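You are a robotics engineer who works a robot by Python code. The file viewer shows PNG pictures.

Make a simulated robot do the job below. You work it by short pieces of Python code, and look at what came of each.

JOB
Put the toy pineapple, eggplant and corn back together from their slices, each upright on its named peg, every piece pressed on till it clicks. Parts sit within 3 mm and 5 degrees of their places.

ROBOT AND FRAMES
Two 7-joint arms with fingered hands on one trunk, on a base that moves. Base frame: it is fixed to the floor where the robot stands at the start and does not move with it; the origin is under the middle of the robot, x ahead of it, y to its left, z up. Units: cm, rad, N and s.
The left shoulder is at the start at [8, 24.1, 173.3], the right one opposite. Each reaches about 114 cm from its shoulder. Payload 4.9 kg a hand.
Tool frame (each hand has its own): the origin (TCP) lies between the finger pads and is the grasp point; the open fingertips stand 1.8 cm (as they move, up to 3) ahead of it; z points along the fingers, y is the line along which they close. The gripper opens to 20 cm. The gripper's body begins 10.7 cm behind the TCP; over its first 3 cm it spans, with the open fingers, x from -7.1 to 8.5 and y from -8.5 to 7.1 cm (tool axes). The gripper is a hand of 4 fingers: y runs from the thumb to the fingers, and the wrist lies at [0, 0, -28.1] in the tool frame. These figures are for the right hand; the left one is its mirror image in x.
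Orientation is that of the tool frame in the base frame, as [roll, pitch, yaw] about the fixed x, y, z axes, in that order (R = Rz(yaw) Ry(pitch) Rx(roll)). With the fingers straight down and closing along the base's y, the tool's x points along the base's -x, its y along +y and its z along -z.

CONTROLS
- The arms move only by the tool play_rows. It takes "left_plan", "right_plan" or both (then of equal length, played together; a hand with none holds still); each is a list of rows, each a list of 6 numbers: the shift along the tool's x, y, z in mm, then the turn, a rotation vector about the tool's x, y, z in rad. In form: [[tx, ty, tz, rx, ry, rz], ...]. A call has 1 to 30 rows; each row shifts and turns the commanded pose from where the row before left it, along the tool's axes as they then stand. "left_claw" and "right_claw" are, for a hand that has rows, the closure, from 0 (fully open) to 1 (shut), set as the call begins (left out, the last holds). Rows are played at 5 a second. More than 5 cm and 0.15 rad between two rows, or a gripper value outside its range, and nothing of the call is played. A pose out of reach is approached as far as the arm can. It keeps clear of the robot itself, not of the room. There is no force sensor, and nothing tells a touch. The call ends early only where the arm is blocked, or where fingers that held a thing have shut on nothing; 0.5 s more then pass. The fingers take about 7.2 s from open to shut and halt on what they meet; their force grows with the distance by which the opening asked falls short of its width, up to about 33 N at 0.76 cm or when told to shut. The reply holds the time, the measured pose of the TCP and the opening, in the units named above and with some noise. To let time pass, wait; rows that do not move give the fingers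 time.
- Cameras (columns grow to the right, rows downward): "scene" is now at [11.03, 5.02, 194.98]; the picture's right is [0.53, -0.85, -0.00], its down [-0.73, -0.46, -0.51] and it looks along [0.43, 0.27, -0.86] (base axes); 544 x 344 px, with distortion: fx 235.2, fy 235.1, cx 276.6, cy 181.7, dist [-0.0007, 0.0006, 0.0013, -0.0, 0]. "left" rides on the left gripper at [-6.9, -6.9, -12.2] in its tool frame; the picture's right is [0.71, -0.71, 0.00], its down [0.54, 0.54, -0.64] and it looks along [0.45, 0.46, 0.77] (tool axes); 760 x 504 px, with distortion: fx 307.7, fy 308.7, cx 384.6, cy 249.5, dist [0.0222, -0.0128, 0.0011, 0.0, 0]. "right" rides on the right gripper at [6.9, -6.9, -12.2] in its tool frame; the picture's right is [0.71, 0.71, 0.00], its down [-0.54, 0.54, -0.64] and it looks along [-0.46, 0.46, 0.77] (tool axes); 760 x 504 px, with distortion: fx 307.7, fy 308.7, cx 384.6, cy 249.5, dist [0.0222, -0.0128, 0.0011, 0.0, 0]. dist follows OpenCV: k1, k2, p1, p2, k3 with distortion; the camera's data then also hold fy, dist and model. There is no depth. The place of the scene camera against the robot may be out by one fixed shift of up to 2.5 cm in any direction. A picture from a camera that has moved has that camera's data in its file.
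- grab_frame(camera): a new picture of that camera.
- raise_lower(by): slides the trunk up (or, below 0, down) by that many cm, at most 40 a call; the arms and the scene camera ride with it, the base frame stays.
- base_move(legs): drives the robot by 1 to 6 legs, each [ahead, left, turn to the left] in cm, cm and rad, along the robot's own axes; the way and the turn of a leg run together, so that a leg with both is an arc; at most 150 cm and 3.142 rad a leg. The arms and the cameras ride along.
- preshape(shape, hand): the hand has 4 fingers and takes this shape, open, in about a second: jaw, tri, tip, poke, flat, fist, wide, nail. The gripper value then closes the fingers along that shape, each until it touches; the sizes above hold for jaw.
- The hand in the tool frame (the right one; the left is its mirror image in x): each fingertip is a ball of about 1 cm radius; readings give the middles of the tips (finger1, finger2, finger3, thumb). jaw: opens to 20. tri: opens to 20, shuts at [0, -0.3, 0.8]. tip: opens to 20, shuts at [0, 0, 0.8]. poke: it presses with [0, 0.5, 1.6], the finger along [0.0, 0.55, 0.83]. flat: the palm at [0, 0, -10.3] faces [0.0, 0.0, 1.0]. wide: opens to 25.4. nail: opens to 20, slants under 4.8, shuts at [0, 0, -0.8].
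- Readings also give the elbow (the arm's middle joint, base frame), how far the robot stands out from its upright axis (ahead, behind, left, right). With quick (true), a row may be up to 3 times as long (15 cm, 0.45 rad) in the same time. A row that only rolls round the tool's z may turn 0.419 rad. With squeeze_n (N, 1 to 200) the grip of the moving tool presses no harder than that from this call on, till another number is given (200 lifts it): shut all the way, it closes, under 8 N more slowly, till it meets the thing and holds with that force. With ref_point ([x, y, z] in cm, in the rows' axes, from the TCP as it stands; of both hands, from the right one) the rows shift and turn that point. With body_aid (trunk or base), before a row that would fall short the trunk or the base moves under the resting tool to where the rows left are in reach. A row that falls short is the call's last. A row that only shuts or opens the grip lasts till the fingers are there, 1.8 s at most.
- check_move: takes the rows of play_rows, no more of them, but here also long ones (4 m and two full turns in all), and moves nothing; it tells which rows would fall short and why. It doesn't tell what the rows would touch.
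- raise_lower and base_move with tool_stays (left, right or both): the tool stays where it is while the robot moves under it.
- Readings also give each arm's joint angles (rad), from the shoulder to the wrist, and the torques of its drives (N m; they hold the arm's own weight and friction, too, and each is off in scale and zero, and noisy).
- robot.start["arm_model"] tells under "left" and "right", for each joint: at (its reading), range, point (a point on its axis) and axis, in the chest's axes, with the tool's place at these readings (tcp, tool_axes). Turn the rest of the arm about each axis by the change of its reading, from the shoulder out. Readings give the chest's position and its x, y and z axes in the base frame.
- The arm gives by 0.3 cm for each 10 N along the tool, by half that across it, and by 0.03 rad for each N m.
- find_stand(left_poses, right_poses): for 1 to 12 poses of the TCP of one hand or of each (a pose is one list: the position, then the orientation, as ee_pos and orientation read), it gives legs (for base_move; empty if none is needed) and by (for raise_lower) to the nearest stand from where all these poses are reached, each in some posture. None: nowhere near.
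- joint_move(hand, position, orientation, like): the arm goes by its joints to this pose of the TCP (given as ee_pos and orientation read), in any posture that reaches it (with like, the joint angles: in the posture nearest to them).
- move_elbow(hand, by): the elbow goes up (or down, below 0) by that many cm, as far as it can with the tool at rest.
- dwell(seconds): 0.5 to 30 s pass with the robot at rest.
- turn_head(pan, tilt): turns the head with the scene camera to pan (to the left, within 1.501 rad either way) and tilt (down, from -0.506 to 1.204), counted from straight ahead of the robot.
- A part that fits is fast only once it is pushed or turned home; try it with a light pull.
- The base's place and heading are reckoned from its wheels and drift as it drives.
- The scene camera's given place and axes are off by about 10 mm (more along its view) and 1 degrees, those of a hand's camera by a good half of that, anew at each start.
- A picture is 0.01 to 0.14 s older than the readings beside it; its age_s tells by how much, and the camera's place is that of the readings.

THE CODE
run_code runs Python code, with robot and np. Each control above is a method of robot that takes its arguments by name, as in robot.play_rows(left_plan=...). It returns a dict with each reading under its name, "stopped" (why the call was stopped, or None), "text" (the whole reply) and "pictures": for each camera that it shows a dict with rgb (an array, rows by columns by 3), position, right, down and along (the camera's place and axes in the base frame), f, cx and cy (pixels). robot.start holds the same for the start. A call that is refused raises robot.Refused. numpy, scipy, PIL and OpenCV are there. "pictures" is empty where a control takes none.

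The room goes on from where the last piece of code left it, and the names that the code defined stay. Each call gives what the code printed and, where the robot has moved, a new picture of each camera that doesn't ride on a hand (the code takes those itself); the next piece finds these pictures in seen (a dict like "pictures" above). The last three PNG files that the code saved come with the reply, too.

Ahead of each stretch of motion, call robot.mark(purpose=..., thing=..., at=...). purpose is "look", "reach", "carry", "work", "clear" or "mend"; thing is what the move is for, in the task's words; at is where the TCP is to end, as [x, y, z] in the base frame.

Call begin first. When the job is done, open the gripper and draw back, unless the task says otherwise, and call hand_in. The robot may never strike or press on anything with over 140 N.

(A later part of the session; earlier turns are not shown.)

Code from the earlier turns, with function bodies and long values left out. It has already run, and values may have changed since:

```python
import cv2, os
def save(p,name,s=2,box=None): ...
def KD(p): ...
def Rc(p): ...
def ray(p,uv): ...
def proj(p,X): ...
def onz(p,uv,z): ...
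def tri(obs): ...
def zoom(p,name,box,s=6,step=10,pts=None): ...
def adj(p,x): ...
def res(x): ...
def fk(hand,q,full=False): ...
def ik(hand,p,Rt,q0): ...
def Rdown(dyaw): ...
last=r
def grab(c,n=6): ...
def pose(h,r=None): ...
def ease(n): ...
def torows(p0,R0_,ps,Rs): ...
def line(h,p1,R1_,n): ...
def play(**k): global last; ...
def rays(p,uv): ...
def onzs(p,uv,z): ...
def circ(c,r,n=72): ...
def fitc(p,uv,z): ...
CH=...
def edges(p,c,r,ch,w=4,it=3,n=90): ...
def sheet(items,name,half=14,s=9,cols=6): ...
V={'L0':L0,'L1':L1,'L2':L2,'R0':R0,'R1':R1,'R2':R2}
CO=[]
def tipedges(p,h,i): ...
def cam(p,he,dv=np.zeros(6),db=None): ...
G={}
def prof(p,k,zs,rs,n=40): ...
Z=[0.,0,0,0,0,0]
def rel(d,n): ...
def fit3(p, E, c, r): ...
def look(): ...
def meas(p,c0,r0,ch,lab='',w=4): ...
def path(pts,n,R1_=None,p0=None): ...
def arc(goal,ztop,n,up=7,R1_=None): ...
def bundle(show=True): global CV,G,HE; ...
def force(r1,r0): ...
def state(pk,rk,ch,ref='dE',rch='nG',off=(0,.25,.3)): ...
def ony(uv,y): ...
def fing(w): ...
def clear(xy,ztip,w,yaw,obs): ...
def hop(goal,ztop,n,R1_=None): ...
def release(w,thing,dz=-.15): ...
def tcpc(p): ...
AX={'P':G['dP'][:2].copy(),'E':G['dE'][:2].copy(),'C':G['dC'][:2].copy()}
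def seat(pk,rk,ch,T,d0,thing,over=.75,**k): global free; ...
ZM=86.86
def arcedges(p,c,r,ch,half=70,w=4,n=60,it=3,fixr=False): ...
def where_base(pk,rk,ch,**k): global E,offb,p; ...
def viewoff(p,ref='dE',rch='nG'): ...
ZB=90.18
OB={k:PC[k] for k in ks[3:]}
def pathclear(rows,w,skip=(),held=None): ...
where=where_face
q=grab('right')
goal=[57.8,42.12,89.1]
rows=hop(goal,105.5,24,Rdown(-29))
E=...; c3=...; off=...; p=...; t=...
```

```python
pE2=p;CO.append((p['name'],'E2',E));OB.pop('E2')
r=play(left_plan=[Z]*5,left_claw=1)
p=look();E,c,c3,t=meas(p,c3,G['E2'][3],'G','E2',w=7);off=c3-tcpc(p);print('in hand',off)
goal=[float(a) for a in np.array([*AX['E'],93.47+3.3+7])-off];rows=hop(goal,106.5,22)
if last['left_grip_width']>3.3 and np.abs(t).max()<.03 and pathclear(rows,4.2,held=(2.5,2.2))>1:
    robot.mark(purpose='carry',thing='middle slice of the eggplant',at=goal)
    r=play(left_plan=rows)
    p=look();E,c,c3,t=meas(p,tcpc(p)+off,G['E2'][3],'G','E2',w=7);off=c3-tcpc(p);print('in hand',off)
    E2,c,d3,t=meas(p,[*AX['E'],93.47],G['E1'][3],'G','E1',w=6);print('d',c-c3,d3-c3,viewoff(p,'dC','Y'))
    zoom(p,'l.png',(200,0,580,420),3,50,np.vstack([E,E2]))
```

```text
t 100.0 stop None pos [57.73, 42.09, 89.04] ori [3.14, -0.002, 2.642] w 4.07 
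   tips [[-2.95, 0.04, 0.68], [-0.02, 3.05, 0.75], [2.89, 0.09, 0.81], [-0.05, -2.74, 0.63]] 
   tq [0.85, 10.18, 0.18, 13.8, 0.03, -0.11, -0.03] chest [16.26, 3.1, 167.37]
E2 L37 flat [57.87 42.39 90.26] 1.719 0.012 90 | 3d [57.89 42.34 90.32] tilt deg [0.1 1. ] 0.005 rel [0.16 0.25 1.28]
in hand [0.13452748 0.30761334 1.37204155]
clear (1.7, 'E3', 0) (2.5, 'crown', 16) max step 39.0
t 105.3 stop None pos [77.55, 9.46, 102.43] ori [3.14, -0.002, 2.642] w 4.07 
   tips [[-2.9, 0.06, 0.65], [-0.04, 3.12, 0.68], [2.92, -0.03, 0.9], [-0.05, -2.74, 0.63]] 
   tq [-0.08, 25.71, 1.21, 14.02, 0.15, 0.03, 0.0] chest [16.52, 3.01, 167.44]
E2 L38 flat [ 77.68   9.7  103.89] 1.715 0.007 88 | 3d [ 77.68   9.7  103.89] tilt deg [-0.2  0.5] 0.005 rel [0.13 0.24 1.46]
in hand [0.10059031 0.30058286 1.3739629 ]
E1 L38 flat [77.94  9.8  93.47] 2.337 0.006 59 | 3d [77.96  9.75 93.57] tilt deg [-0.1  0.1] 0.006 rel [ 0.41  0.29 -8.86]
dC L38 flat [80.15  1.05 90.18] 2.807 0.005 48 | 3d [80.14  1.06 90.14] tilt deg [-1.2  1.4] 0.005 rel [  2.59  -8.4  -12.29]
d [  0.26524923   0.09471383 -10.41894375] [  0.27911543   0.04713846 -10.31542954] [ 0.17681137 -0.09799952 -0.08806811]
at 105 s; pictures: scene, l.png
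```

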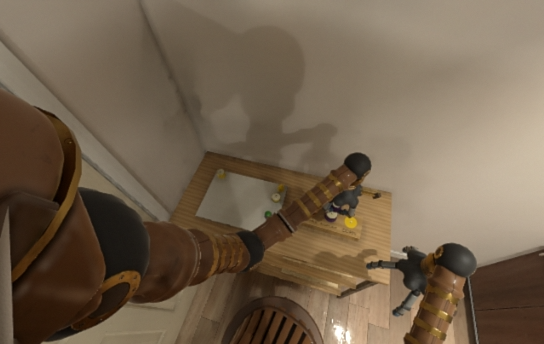

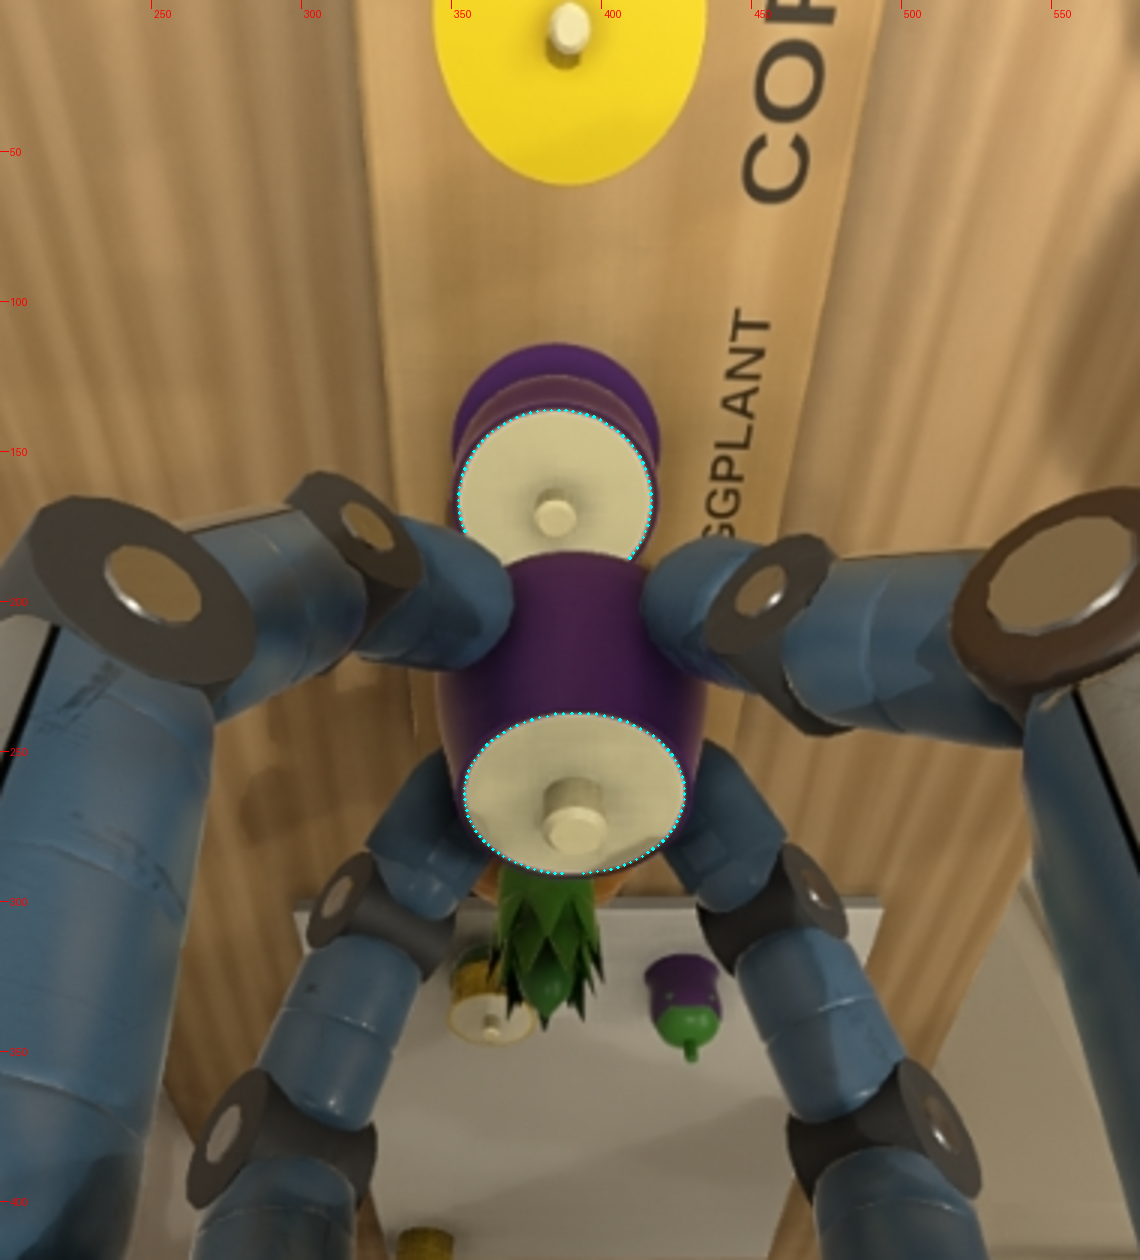

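```python
pE3=p
seat('E2',G['E2'][3],'G',np.array([*AX['E'],93.45+3.3]),np.array([.26,.07,-5.95]),'middle slice of the eggplant',ref='dC',rch='Y')
CH['dark']=lambda I:-I[...,1]
it=[]
for q in(pE3,CV['R1'],cam(V['L29'],HE['L'])):
    E,c,rr,sd=arcedges(q,[64.35,34.7,ZM],1.83,'dark',half=60);print(c,rr,sd)
    G['E3']=c;it.append(('E3',q,proj(q,c+[0,0,2])[0],prof(q,'E3',ZM+np.array([0,1,2,2.8,4.5]),[1.83,1.55,1.55,1.35,.25],20)))
print(tri([(pE2,(238,27)),(CV['R0'],(443,307)),(CV['R1'],(538,273.5))]))
sheet(it,'c.png',30,8)
```

```text
t 106.8 stop None pos [77.67, 9.57, 96.52] ori [3.14, -0.004, 2.642] w 4.07 
   tips [[-2.93, -0.06, 0.72], [-0.04, 3.12, 0.68], [2.92, -0.03, 0.9], [-0.05, -2.74, 0.63]] 
   tq [0.2, 25.03, 0.87, 14.47, 0.02, 0.03, 0.07] chest [16.52, 3.01, 167.44]
E2 L39 flat [77.8   9.83 97.96] 1.716 0.007 90 | 3d [77.8   9.83 97.95] tilt deg [0.1 0.5] 0.005 rel [0.13 0.26 1.43]
dC L39 flat [80.04  1.11 90.18] 2.801 0.006 50 | 3d [80.01  1.16 90.1 ] tilt deg [-1.6  4.2] 0.005 rel [ 2.34 -8.41 -6.42]
  piece in model frame [77.74  9.87 98.06] in hand [0.11 0.29 1.37] F [-0. -0. -0.]
to go [ 0.00538779 -0.02028724 -1.30978638]
t 108.2 stop None pos [77.79, 9.54, 95.44] ori [3.136, 0.002, 2.643] w 4.12 
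   tips [[-2.93, -0.06, 0.72], [-0.04, 3.12, 0.68], [2.89, -0.07, 0.62], [-0.05, -2.74, 0.63]] 
   tq [-0.23, 16.99, 0.33, 6.38, 0.18, 1.15, -0.02] chest [16.15, 2.93, 167.29]
E2 L40 flat [77.97  9.95 96.66] 1.733 0.005 90 | 3d [77.99  9.89 96.72] tilt deg [ 0.  -0.1] 0.005 rel [0.2  0.35 1.28]
dC L40 flat [80.2   1.16 90.18] 2.799 0.005 50 | 3d [80.18  1.18 90.11] tilt deg [-1.6  1.6] 0.004 rel [ 2.39 -8.36 -5.33]
  piece in model frame [77.765  9.877 96.832] in hand [0.1  0.29 1.43] F [-3.9  1.8 20.9]
left [-0.02031132 -0.02703289 -0.0821865 ]
t 109.0 stop None pos [77.71, 9.62, 95.39] ori [3.138, -0.003, 2.642] w 4.11 
   tips [[-2.93, -0.06, 0.72], [-0.02, 3.2, 0.76], [2.9, -0.01, 0.83], [-0.05, -2.74, 0.63]] 
   tq [0.0, 25.52, 1.26, 14.83, 0.38, -0.11, -0.12] chest [16.48, 2.96, 167.25]
E2 L41 flat [77.83  9.75 96.79] 1.712 0.005 88 | 3d [77.82  9.8  96.74] tilt deg [-0.1  0.1] 0.005 rel [0.11 0.18 1.35]
dC L41 flat [80.06  1.08 90.18] 2.798 0.004 50 | 3d [80.04  1.09 90.11] tilt deg [-1.7  1. ] 0.004 rel [ 2.33 -8.53 -5.28]
  piece in model frame [77.731  9.864 96.858] in hand [0.1  0.28 1.38] F [ 0.8  0.6 -1.7]
pull moved [-0.03388136 -0.01295773  0.02543777]
[64.34083668 34.65312511 86.86      ] 1.7875973191512355 0.006211096330613501
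[64.32526628 34.88843481 86.86      ] 1.8742503885315334 0.011445129226468455
[64.37095766 34.84412227 86.86      ] 1.8615662463307594 0.008827106418932498
(array([64.28380874, 34.63572215, 91.37863368]), [array([-3.4, -0.9]), array([0.2, 0. ]), array([ 0.2, -0.4])])
at 109 s; pictures: scene, l.png, c.png
```

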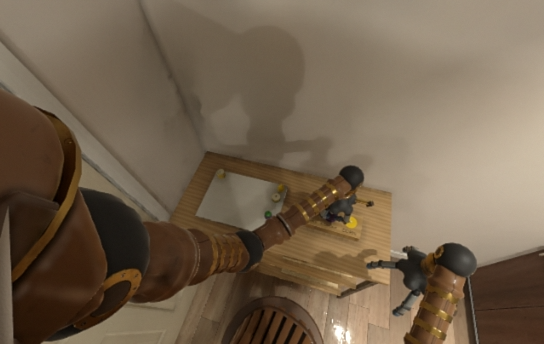

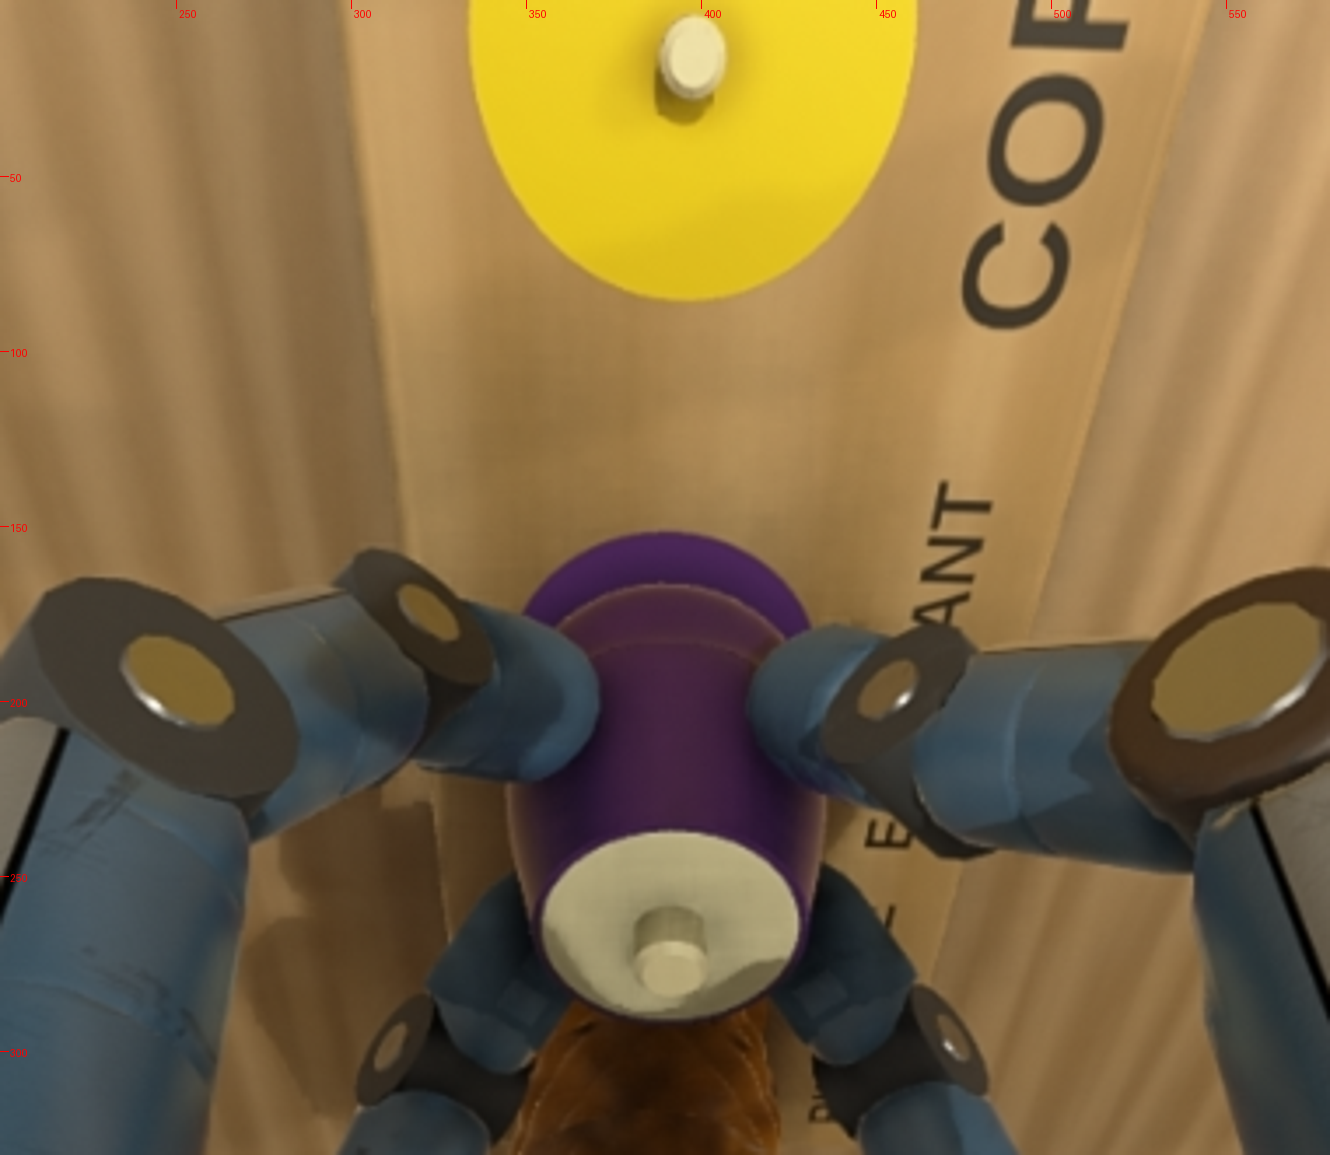

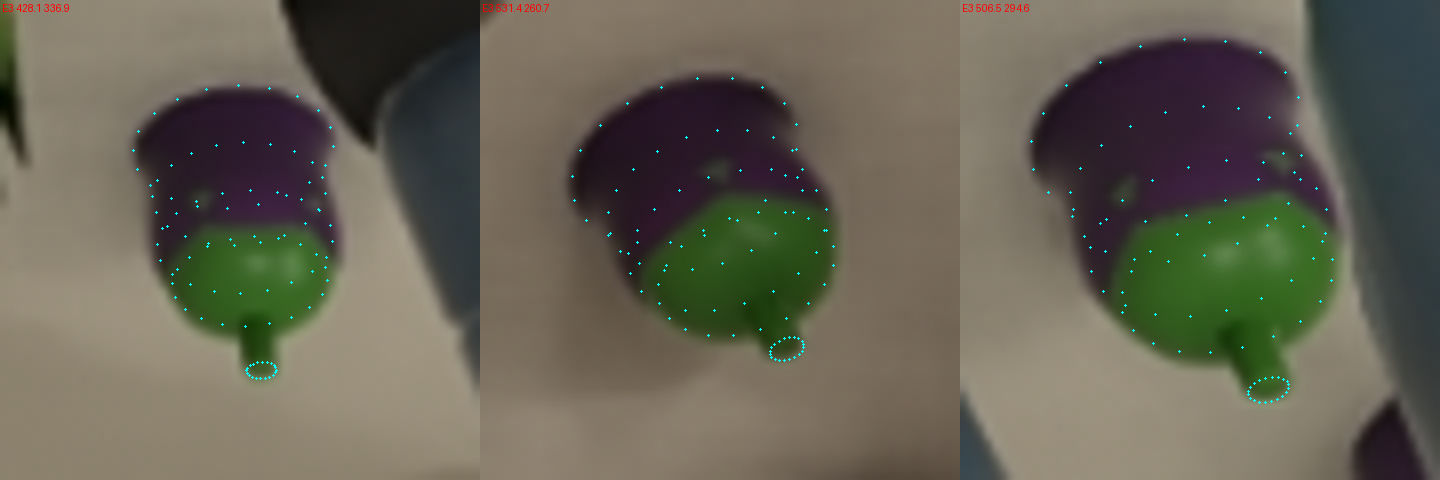

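```python
r=play(left_plan=rel([0,0,.22],1));m,t=where('E2',G['E2'][3],'G',ref='dC',rch='Y')
```

```text
t 109.7 stop None pos [77.75, 9.41, 95.88] ori [3.139, 0.001, 2.641] w 4.11 
   tips [[-2.93, -0.06, 0.72], [-0.02, 3.2, 0.76], [2.93, 0.07, 0.74], [-0.05, -2.74, 0.63]] 
   tq [-0.27, 25.35, 1.66, 13.27, 0.11, -0.16, 0.02] chest [16.3, 2.91, 167.32]
E2 L42 flat [77.78  9.8  97.15] 1.716 0.006 86 | 3d [77.78  9.81 97.15] tilt deg [-0.3  0.3] 0.005 rel [0.03 0.4  1.27]
dC L42 flat [80.02  1.1  90.18] 2.8 0.004 50 | 3d [80.02  1.1  90.1 ] tilt deg [ 0.2 -0.2] 0.004 rel [ 2.27 -8.31 -5.78]
  piece in model frame [77.731  9.852 97.252] in hand [0.1  0.29 1.38] F [ 0.4 -0.1  0.2]
at 110 s; pictures: scene
```

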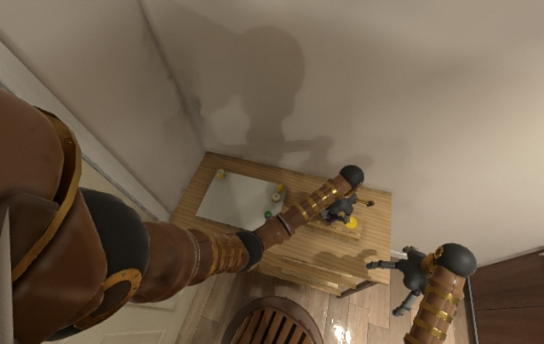

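```python
T=np.array([*AX['E'],96.83])
robot.mark(purpose='mend',thing='middle slice of the eggplant',at=[77.75,9.5,96.8])
r=play(left_plan=rel([0,0,1.0],3));free=last;m,t=where('E2',G['E2'][3],'G',ref='dC',rch='Y');d=T-m
if np.hypot(*d[:2])<.2 and np.abs(t).max()<.035:
    robot.mark(purpose='mend',thing='middle slice of the eggplant',at=[77.75,9.5,95.4])
    play(left_plan=rel([d[0],d[1],-.2],1)+rel([0,0,d[2]+.2-1.25],6)+[Z])
    m,t=where('E2',G['E2'][3],'G',ref='dC',rch='Y')
zoom(p,'l.png',(310,140,470,310),7,50)
```

```text
t 110.5 stop None pos [77.67, 9.63, 96.76] ori [3.141, -0.001, 2.641] w 4.11 
   tips [[-2.93, -0.06, 0.72], [-0.02, 3.2, 0.76], [2.93, 0.07, 0.74], [-0.05, -2.74, 0.63]] 
   tq [1.31, 25.5, 1.46, 14.34, 0.02, -0.1, -0.01] chest [16.33, 2.92, 167.32]
E2 L43 flat [77.8   9.9  98.13] 1.717 0.007 89 | 3d [77.8   9.9  98.13] tilt deg [-0.3  0.3] 0.005 rel [0.13 0.27 1.37]
dC L43 flat [80.04  1.19 90.18] 2.806 0.006 50 | 3d [80.02  1.24 90.14] tilt deg [-1.4  3.8] 0.005 rel [ 2.35 -8.39 -6.62]
  piece in model frame [77.73   9.856 98.202] in hand [0.1  0.29 1.38] F [-0. -0. -0.]
t 112.3 stop None pos [77.78, 9.57, 95.3] ori [3.138, 0.001, 2.641] w 4.1 
   tips [[-2.93, -0.06, 0.72], [-0.04, 3.16, 0.74], [2.93, 0.07, 0.74], [-0.05, -2.74, 0.63]] 
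   tq [0.5, 13.82, 0.19, 4.84, 0.12, 1.87, -0.03] chest [16.03, 2.99, 167.42]
E2 L44 flat [77.86  9.88 96.69] 1.739 0.006 90 | 3d [77.89  9.81 96.77] tilt deg [ 0.1 -0.2] 0.006 rel [0.11 0.24 1.47]
dC L44 flat [80.08  1.07 90.18] 2.808 0.004 50 | 3d [80.07  1.08 90.17] tilt deg [-1.4  1.1] 0.004 rel [ 2.29 -8.49 -5.13]
  piece in model frame [77.777  9.887 96.826] in hand [0.1  0.31 1.46] F [-6.3  3.1 29.2]
at 112 s; pictures: scene, l.png
```

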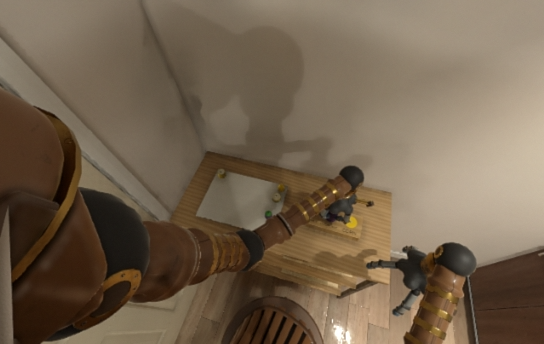

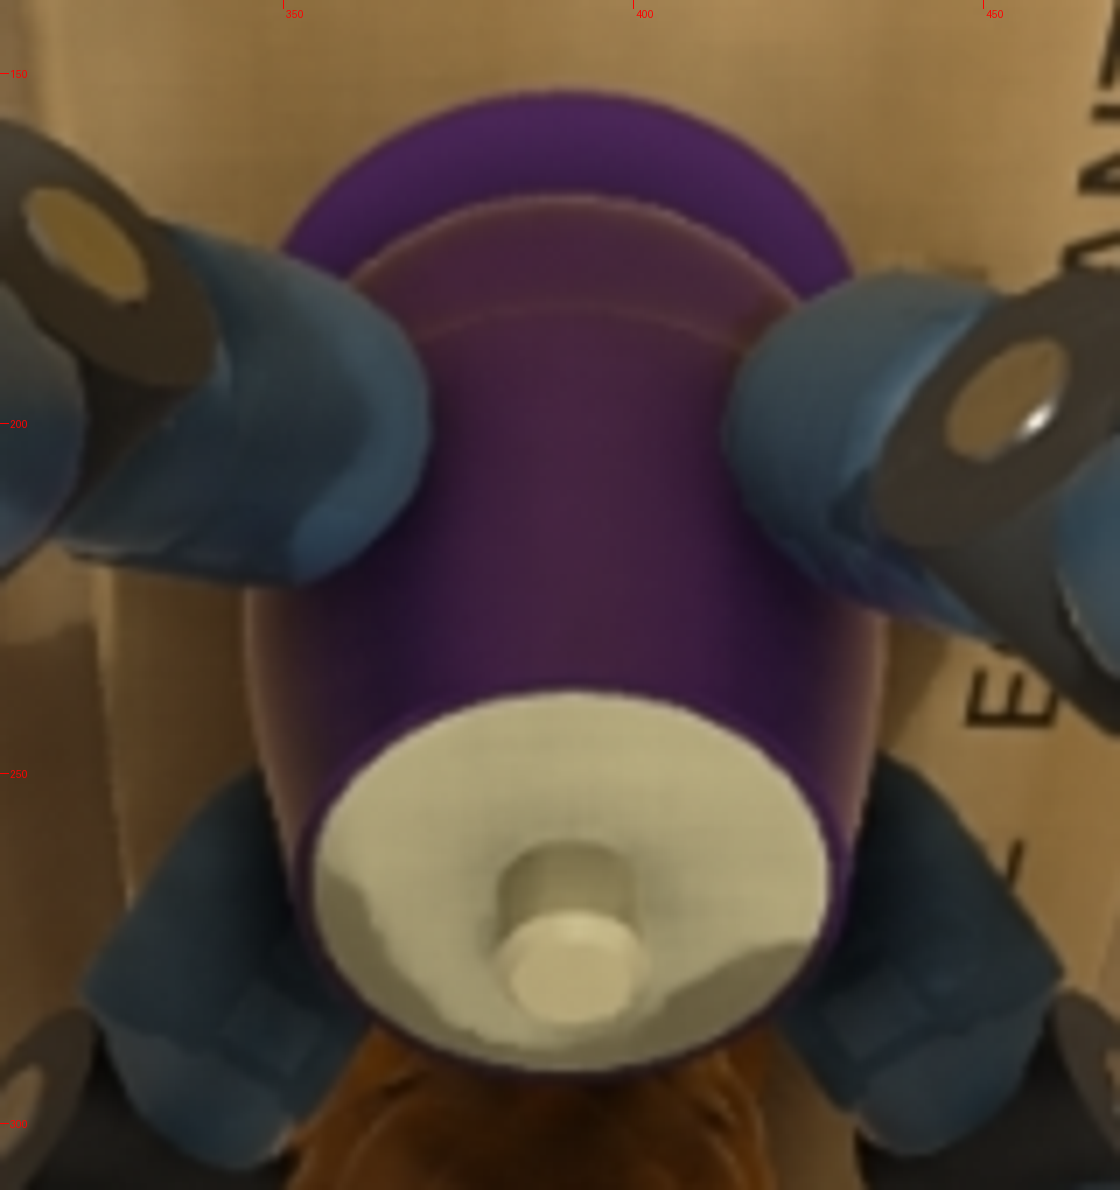

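```python
robot.mark(purpose='work',thing='middle slice of the eggplant',at=[77.75,9.5,95.7])
r=play(left_plan=rel([0,0,1.25+.3],4));m,t=where('E2',G['E2'][3],'G',ref='dC',rch='Y')
```

```text
t 113.6 stop None pos [77.9, 9.48, 95.7] ori [3.139, -0.001, 2.641] w 4.12 
   tips [[-2.93, -0.06, 0.72], [-0.07, 3.16, 0.77], [2.93, 0.07, 0.74], [-0.05, -2.74, 0.63]] 
   tq [0.43, 24.29, 1.1, 14.69, 0.1, -0.15, -0.06] chest [16.4, 2.95, 167.37]
E2 L45 flat [77.93  9.79 97.24] 1.704 0.007 88 | 3d [77.91  9.85 97.16] tilt deg [-0.3  0.4] 0.005 rel [0.01 0.37 1.46]
dC L45 flat [80.04  1.17 90.18] 2.802 0.004 50 | 3d [80.02  1.22 90.11] tilt deg [-1.2  3.8] 0.004 rel [ 2.12 -8.26 -5.59]
  piece in model frame [77.846  9.826 97.257] in hand [0.11 0.29 1.39] F [0.6 0.6 0.6]
at 114 s; pictures: scene
```

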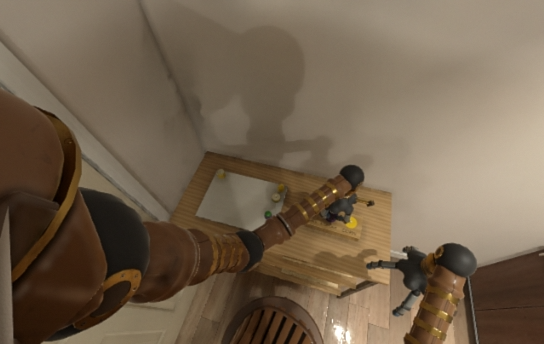

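```python
sheet([(v,V[v],(391,205),[]) for v in('L39','L41','L42','L43','L44','L45')],'c.png',80,3,3)
q=grab('right');zoom(q,'r.png',(380,320,520,410),8)
```

```text
at 114 s; pictures: c.png, r.png
```

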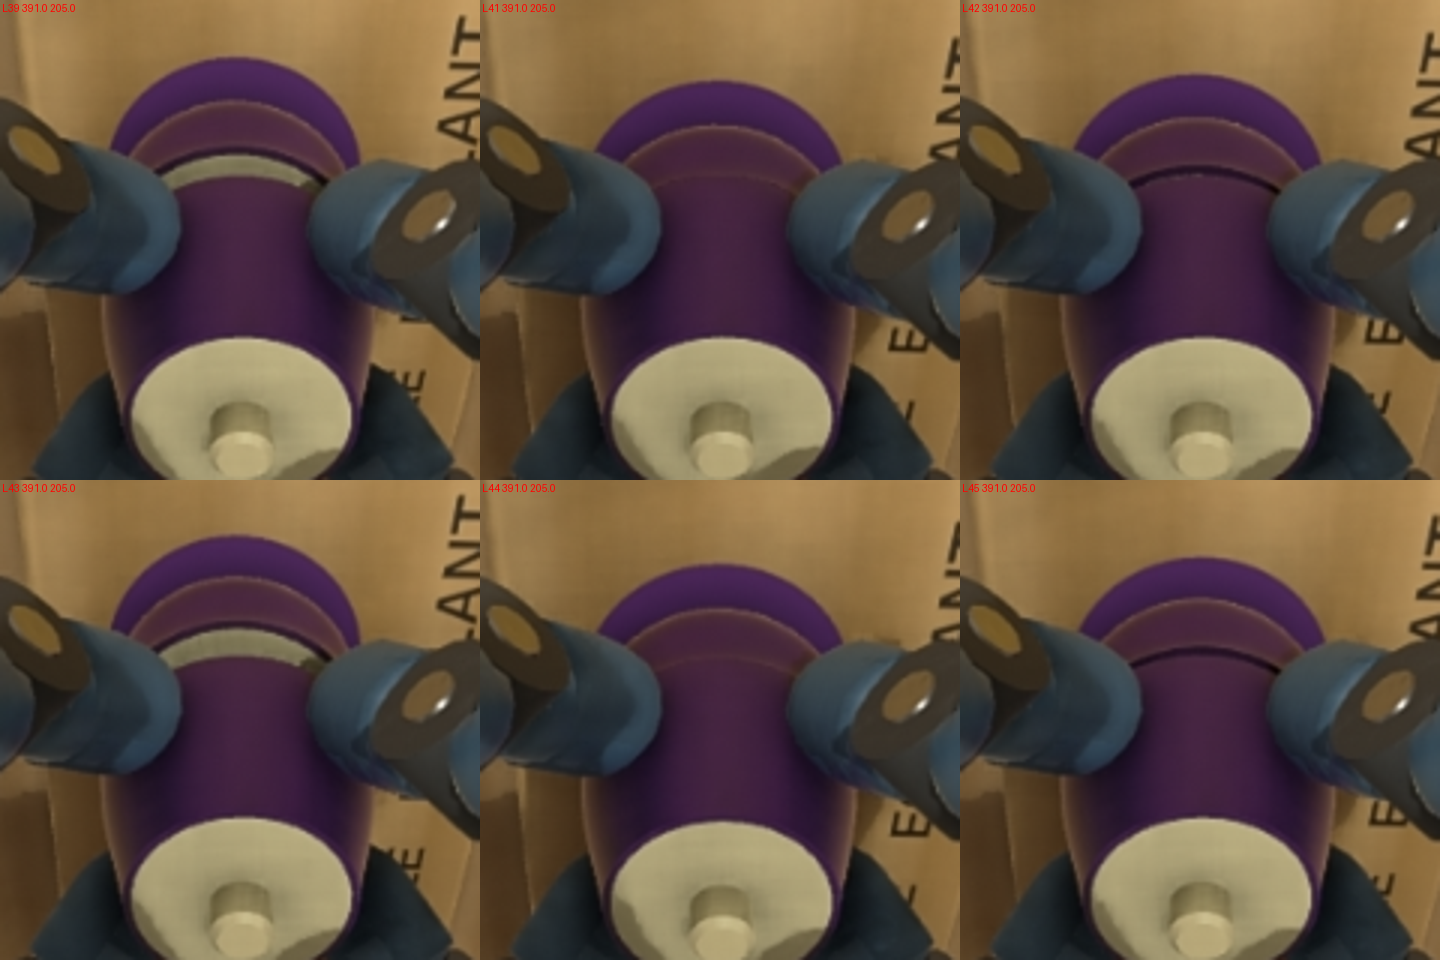

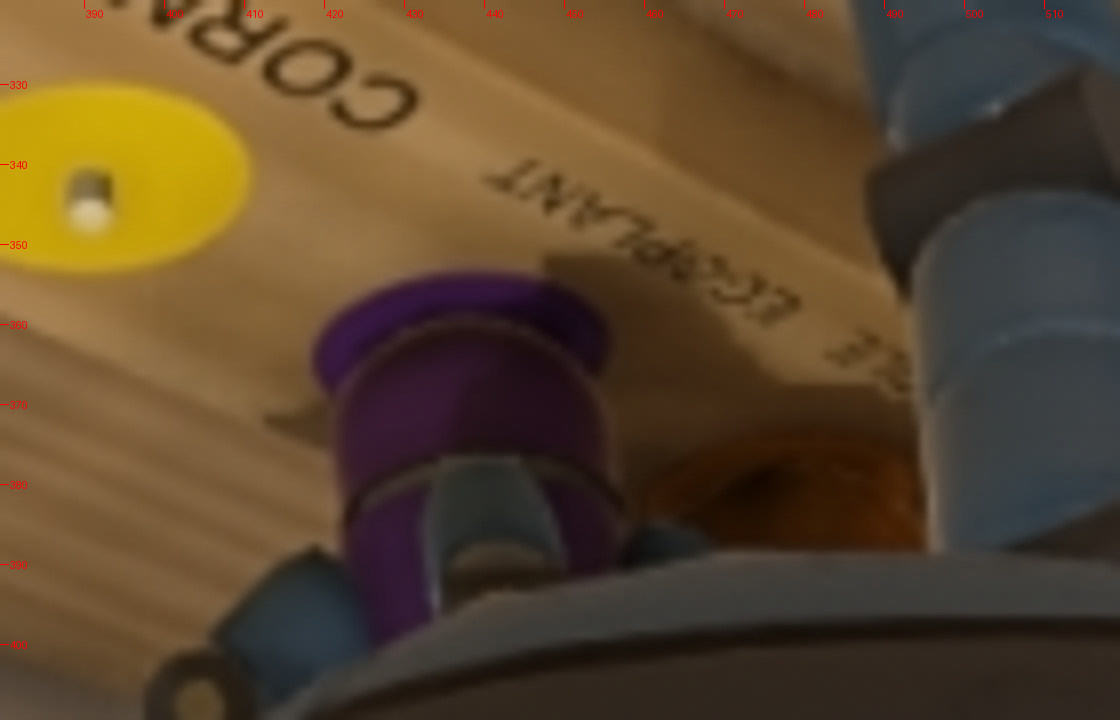

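```python
RREF=grab('right',8)
def rshift(ref=None):
    ref=ref or RREF;q=grab('right',8)
    a=cv2.cvtColor(ref['rgb'],cv2.COLOR_RGB2GRAY)[275:356,335:415].astype(np.float32);b=cv2.cvtColor(q['rgb'],cv2.COLOR_RGB2GRAY)[275:356,335:415].astype(np.float32)
    a2=cv2.cvtColor(ref['rgb'],cv2.COLOR_RGB2GRAY)[25:190,290:400].astype(np.float32);b2=cv2.cvtColor(q['rgb'],cv2.COLOR_RGB2GRAY)[25:190,290:400].astype(np.float32)
    o=[]
    for x,y in((a,b),(a2,b2)):
        x=x-cv2.GaussianBlur(x,(0,0),4);y=y-cv2.GaussianBlur(y,(0,0),4)
        M=np.eye(2,3,dtype=np.float32);_,M=cv2.findTransformECC(x,y,M,cv2.MOTION_TRANSLATION,(3,60,1e-6),None,3);o+=list(M[:,2])
    print('  right cam shift',np.round(o,2));return q
robot.mark(purpose='mend',thing='middle slice of the eggplant',at=[77.75,9.5,97.4])
r=play(left_plan=rel([-.05,0,1.6],3));free=last;m,t=where('E2',G['E2'][3],'G',ref='dC',rch='Y');d=T-m;rshift()
if np.hypot(*d[:2])<.2 and np.abs(t).max()<.035:
    robot.mark(purpose='mend',thing='middle slice of the eggplant',at=[77.75,9.5,95.4])
    play(left_plan=rel([d[0],d[1],-.5],1)+rel([0,0,d[2]+.5-.9],6))
    m,t=where('E2',G['E2'][3],'G',ref='dC',rch='Y');rshift()
    robot.mark(purpose='work',thing='middle slice of the eggplant',at=[77.75,9.5,95.6])
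    play(left_plan=rel([0,0,.9+.12],4));m,t=where('E2',G['E2'][3],'G',ref='dC',rch='Y');rshift()
```

```text
t 114.6 stop None pos [77.66, 9.59, 97.28] ori [3.139, 0.001, 2.641] w 4.12 
   tips [[-2.93, -0.06, 0.72], [-0.07, 3.16, 0.77], [2.93, 0.07, 0.74], [-0.05, -2.74, 0.63]] 
   tq [0.51, 25.0, 0.77, 13.83, 0.13, -0.07, -0.01] chest [16.37, 2.96, 167.37]
E2 L46 flat [77.84  9.73 98.69] 1.716 0.007 88 | 3d [77.84  9.73 98.69] tilt deg [-0.3  0.4] 0.005 rel [0.18 0.14 1.41]
dC L46 flat [80.08  1.06 90.18] 2.803 0.005 50 | 3d [80.06  1.1  90.11] tilt deg [-1.6  3.5] 0.004 rel [ 2.4  -8.49 -7.17]
  piece in model frame [77.73   9.818 98.786] in hand [0.11 0.29 1.38] F [-0. -0. -0.]
  right cam shift [-0.11  0.2  -0.11  0.05]
t 116.2 stop None pos [77.8, 9.51, 95.3] ori [3.138, 0.003, 2.641] w 4.14 
   tips [[-2.93, -0.06, 0.72], [-0.07, 3.16, 0.77], [2.93, 0.07, 0.74], [-0.05, -2.74, 0.63]] 
   tq [-0.65, 15.59, 0.59, 5.39, 0.36, 1.27, -0.06] chest [16.09, 2.89, 167.29]
E2 L47 flat [77.89  9.84 96.74] 1.732 0.006 90 | 3d [77.91  9.79 96.81] tilt deg [-0.1 -0. ] 0.006 rel [0.11 0.28 1.51]
dC L47 flat [80.08  1.07 90.18] 2.813 0.005 50 | 3d [80.07  1.1  90.18] tilt deg [-0.4  2.6] 0.004 rel [ 2.27 -8.41 -5.12]
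  piece in model frame [77.802  9.865 96.831] in hand [0.11 0.29 1.45] F [-4.3  2.4 23.3]
  right cam shift [-0.65  0.22 -0.34  0.21]
t 117.3 stop None pos [77.77, 9.54, 95.6] ori [3.138, -0.004, 2.639] w 4.12 
   tips [[-2.93, -0.06, 0.72], [-0.07, 3.16, 0.77], [2.93, 0.07, 0.74], [-0.05, -2.74, 0.63]] 
   tq [0.71, 24.05, 0.82, 13.83, 0.37, -0.02, -0.14] chest [16.37, 2.98, 167.27]
E2 L48 flat [77.97  9.77 97.01] 1.71 0.006 89 | 3d [77.96  9.82 96.95] tilt deg [-0.1  0.1] 0.006 rel [0.19 0.28 1.35]
dC L48 flat [80.11  1.11 90.18] 2.837 0.005 50 | 3d [80.11  1.12 90.33] tilt deg [-0.5  1.7] 0.005 rel [ 2.34 -8.42 -5.27]
  piece in model frame [77.811  9.873 96.824] in hand [0.11 0.28 1.38] F [0.1 0.5 1. ]
  right cam shift [ 0.14  0.18  0.05 -0.04]
at 117 s; pictures: scene
```

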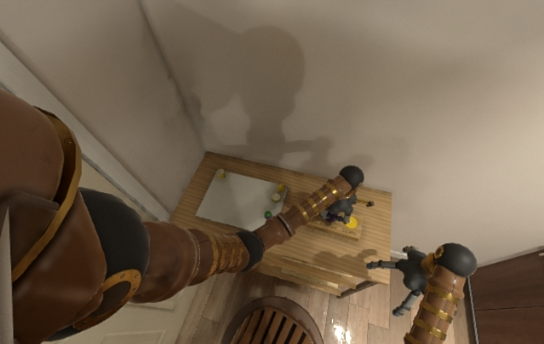

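```python
play(left_plan=rel([0,0,.12],1));m,t=where('E2',G['E2'][3],'G',ref='dC',rch='Y');rshift()
sheet([(v,V[v],(391,195),[]) for v in('L41','L47','L48',p['name'])],'c.png',45,7,2)
```

```text
t 117.6 stop None pos [77.76, 9.54, 95.61] ori [3.138, -0.002, 2.639] w 4.12 
   tips [[-3.04, -0.01, 0.66], [-0.07, 3.16, 0.77], [2.85, 0.17, 0.78], [-0.05, -2.74, 0.63]] 
   tq [-0.32, 24.76, 1.1, 15.92, 0.28, -0.49, -0.07] chest [16.39, 2.98, 167.28]
E2 L49 flat [77.96  9.82 96.96] 1.719 0.006 90 | 3d [77.96  9.83 96.94] tilt deg [-0.1  0. ] 0.006 rel [0.2  0.29 1.33]
dC L49 flat [80.11  1.11 90.18] 2.836 0.004 50 | 3d [80.11  1.11 90.33] tilt deg [-0.5  0.5] 0.004 rel [ 2.35 -8.43 -5.28]
  piece in model frame [77.808  9.875 96.826] in hand [0.12 0.29 1.37] F [ 2.   0.1 -3.7]
  right cam shift [-0.01  0.12 -0.01 -0.05]
at 118 s; pictures: scene, c.png
```

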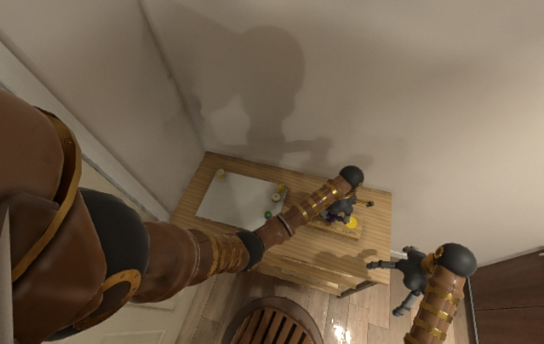

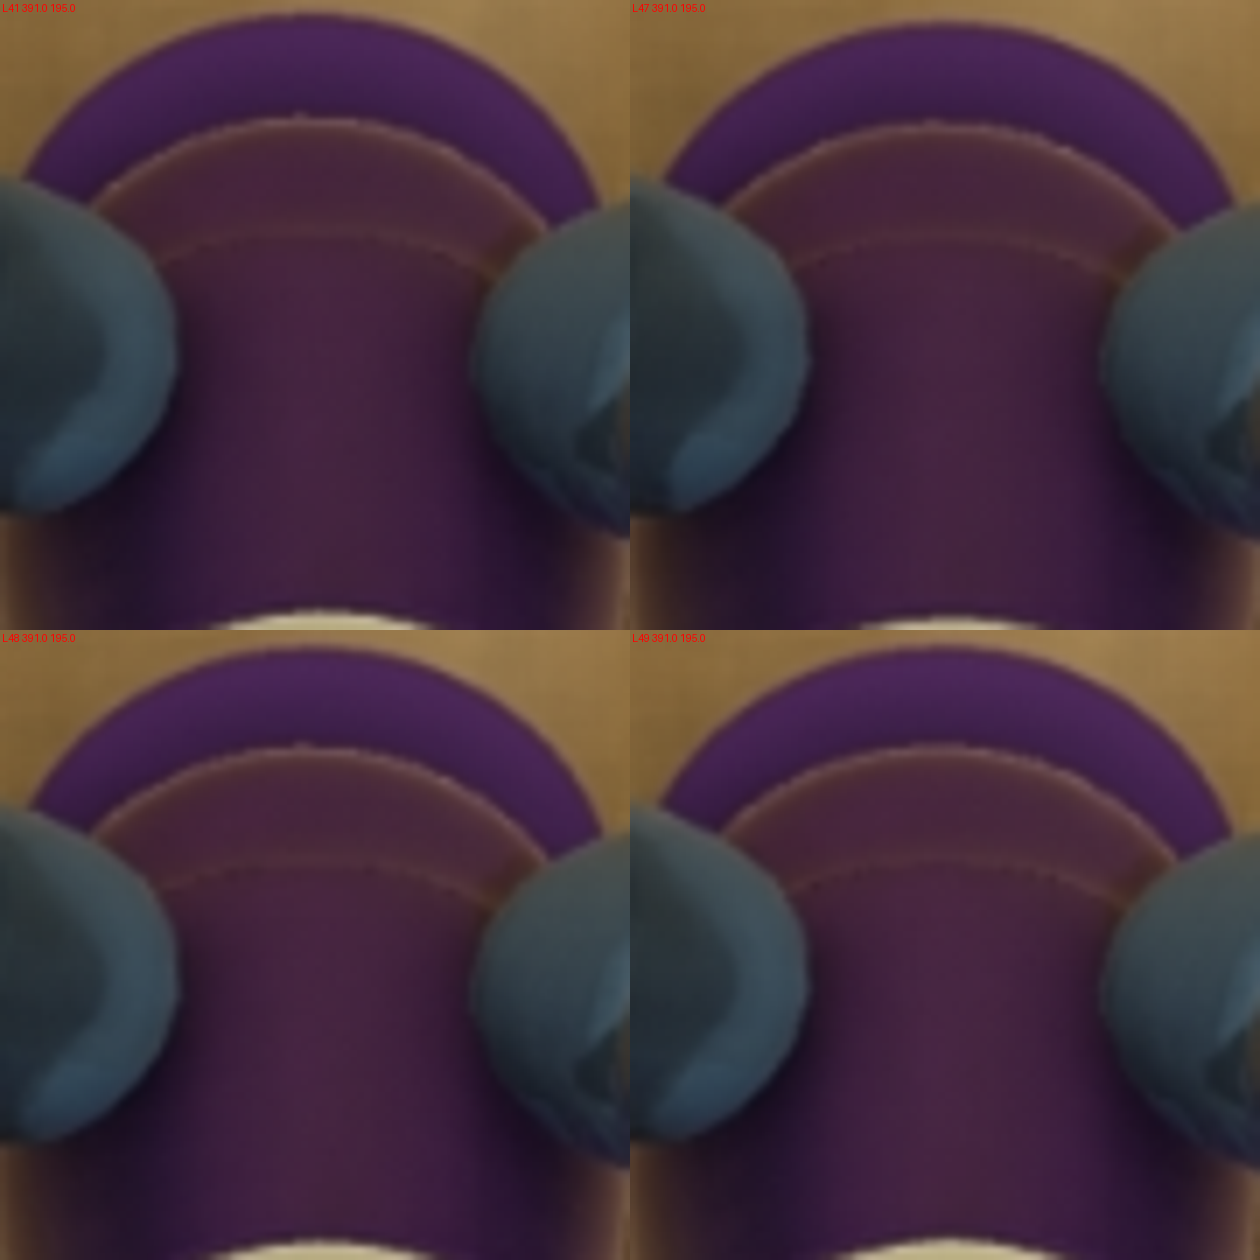

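```python
free=dict(free);free['left_joint torques']=[.35,25.0,1.1,14.1,.08,-.09,0]
play(left_plan=[Z]*3);m,t=where('E2',G['E2'][3],'G',ref='dC',rch='Y');q=rshift()
```

```text
t 118.3 stop None pos [77.76, 9.54, 95.61] ori [3.138, -0.002, 2.639] w 4.12 
   tips [[-3.04, -0.01, 0.66], [-0.07, 3.16, 0.77], [2.85, 0.17, 0.78], [-0.05, -2.74, 0.63]] 
   tq [-0.54, 26.23, 1.14, 15.23, 0.43, -0.51, 0.01] chest [16.42, 2.98, 167.29]
E2 L50 flat [77.95  9.83 96.94] 1.721 0.006 89 | 3d [77.95  9.83 96.94] tilt deg [-0.   0.1] 0.006 rel [0.19 0.29 1.33]
dC L50 flat [80.1   1.11 90.18] 2.835 0.004 50 | 3d [80.11  1.11 90.33] tilt deg [-0.4  0.2] 0.004 rel [ 2.35 -8.43 -5.28]
  piece in model frame [77.809  9.874 96.831] in hand [0.12 0.28 1.37] F [ 1.8  0.6 -4.3]
  right cam shift [ 0.    0.13 -0.02 -0.04]
at 118 s; pictures: scene
```

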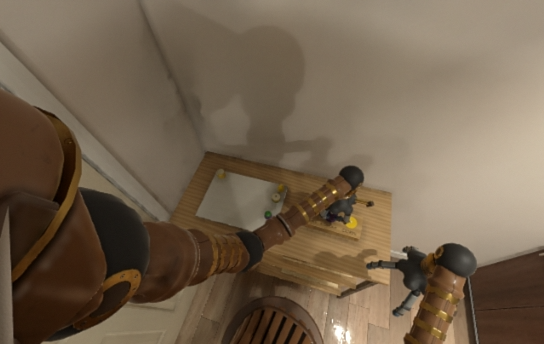

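```python
OB['egg']=(*AX['E'],2.5,95.);OB['egg2']=(*AX['E'],2.2,97.5);AX['E2']=np.array([77.80,9.87])
release(6.0,'middle slice of the eggplant',-.2)
goal=[64.33,34.58,89.1];rows=hop(goal,105.5,21)
if last['left_grip_width']>5.7 and pathclear(rows,6.0)>.3:
    robot.mark(purpose='reach',thing='top slice of the eggplant',at=goal)
    r=play(left_plan=rows)
    p=look();E,c,rr,sd=arcedges(p,[64.33,34.72,ZM],1.83,'dark',w=7);print(c,rr,sd,tcpc(p),c-tcpc(p))
    zoom(p,'l.png',(0,0,760,504),2,50,E)
    zoom(p,'l2.png',(320,160,470,310),7,10,np.vstack([E,proj(p,c+np.outer(np.arange(0,4.6,.5),[0,0,1]))]))
```

```text
t 119.4 stop None pos [77.82, 9.56, 95.4] ori [3.14, -0.002, 2.639] w 6.22 
   tips [[-3.92, -0.02, 0.75], [0.03, 4.09, 0.86], [3.97, 0.0, 0.81], [-0.1, -3.9, 0.68]] 
   tq [0.67, 24.05, 1.31, 14.56, 0.12, 0.02, -0.08] chest [16.36, 2.97, 167.29]
clear (0.2, 'egg', 0) (99,) max step 37.0
at 119 s; pictures: scene
```

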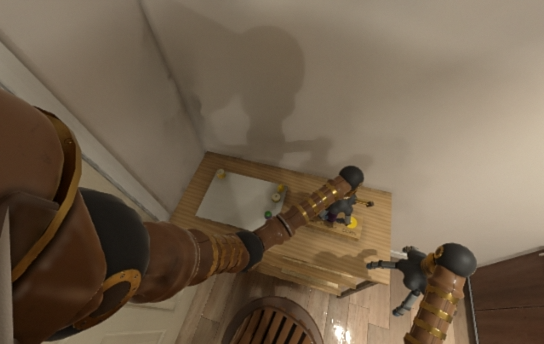

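```python
if pathclear(rows,6.0,skip=('egg',))>.3:
    robot.mark(purpose='reach',thing='top slice of the eggplant',at=goal)
    r=play(left_plan=rows)
    p=look();E,c,rr,sd=arcedges(p,[64.33,34.72,ZM],1.83,'dark',w=7);print(c,rr,sd,tcpc(p),c-tcpc(p))
    zoom(p,'l.png',(0,0,760,504),2,50,E)
    zoom(p,'l2.png',(320,160,470,310),7,10,np.vstack([E,proj(p,c+np.outer(np.arange(0,4.6,.5),[0,0,1]))]))
```

```text
clear (0.5, 'egg2', 0) (99,) max step 37.0
t 124.1 stop None pos [64.22, 34.51, 89.04] ori [3.14, -0.002, 2.639] w 6.06 
   tips [[-3.92, -0.02, 0.75], [0.02, 3.97, 0.83], [3.95, -0.01, 0.76], [0.01, -3.94, 0.7]] 
   tq [1.46, 11.91, 0.03, 13.43, -0.01, -0.14, -0.09] chest [16.35, 3.02, 167.44]
[64.19616301 34.80868677 86.86      ] 1.862175481671061 0.004166903367975106 [64.16594883 34.56954134 88.99256982] [ 0.03021418  0.23914542 -2.13256982]
at 124 s; pictures: scene, l.png, l2.png
```

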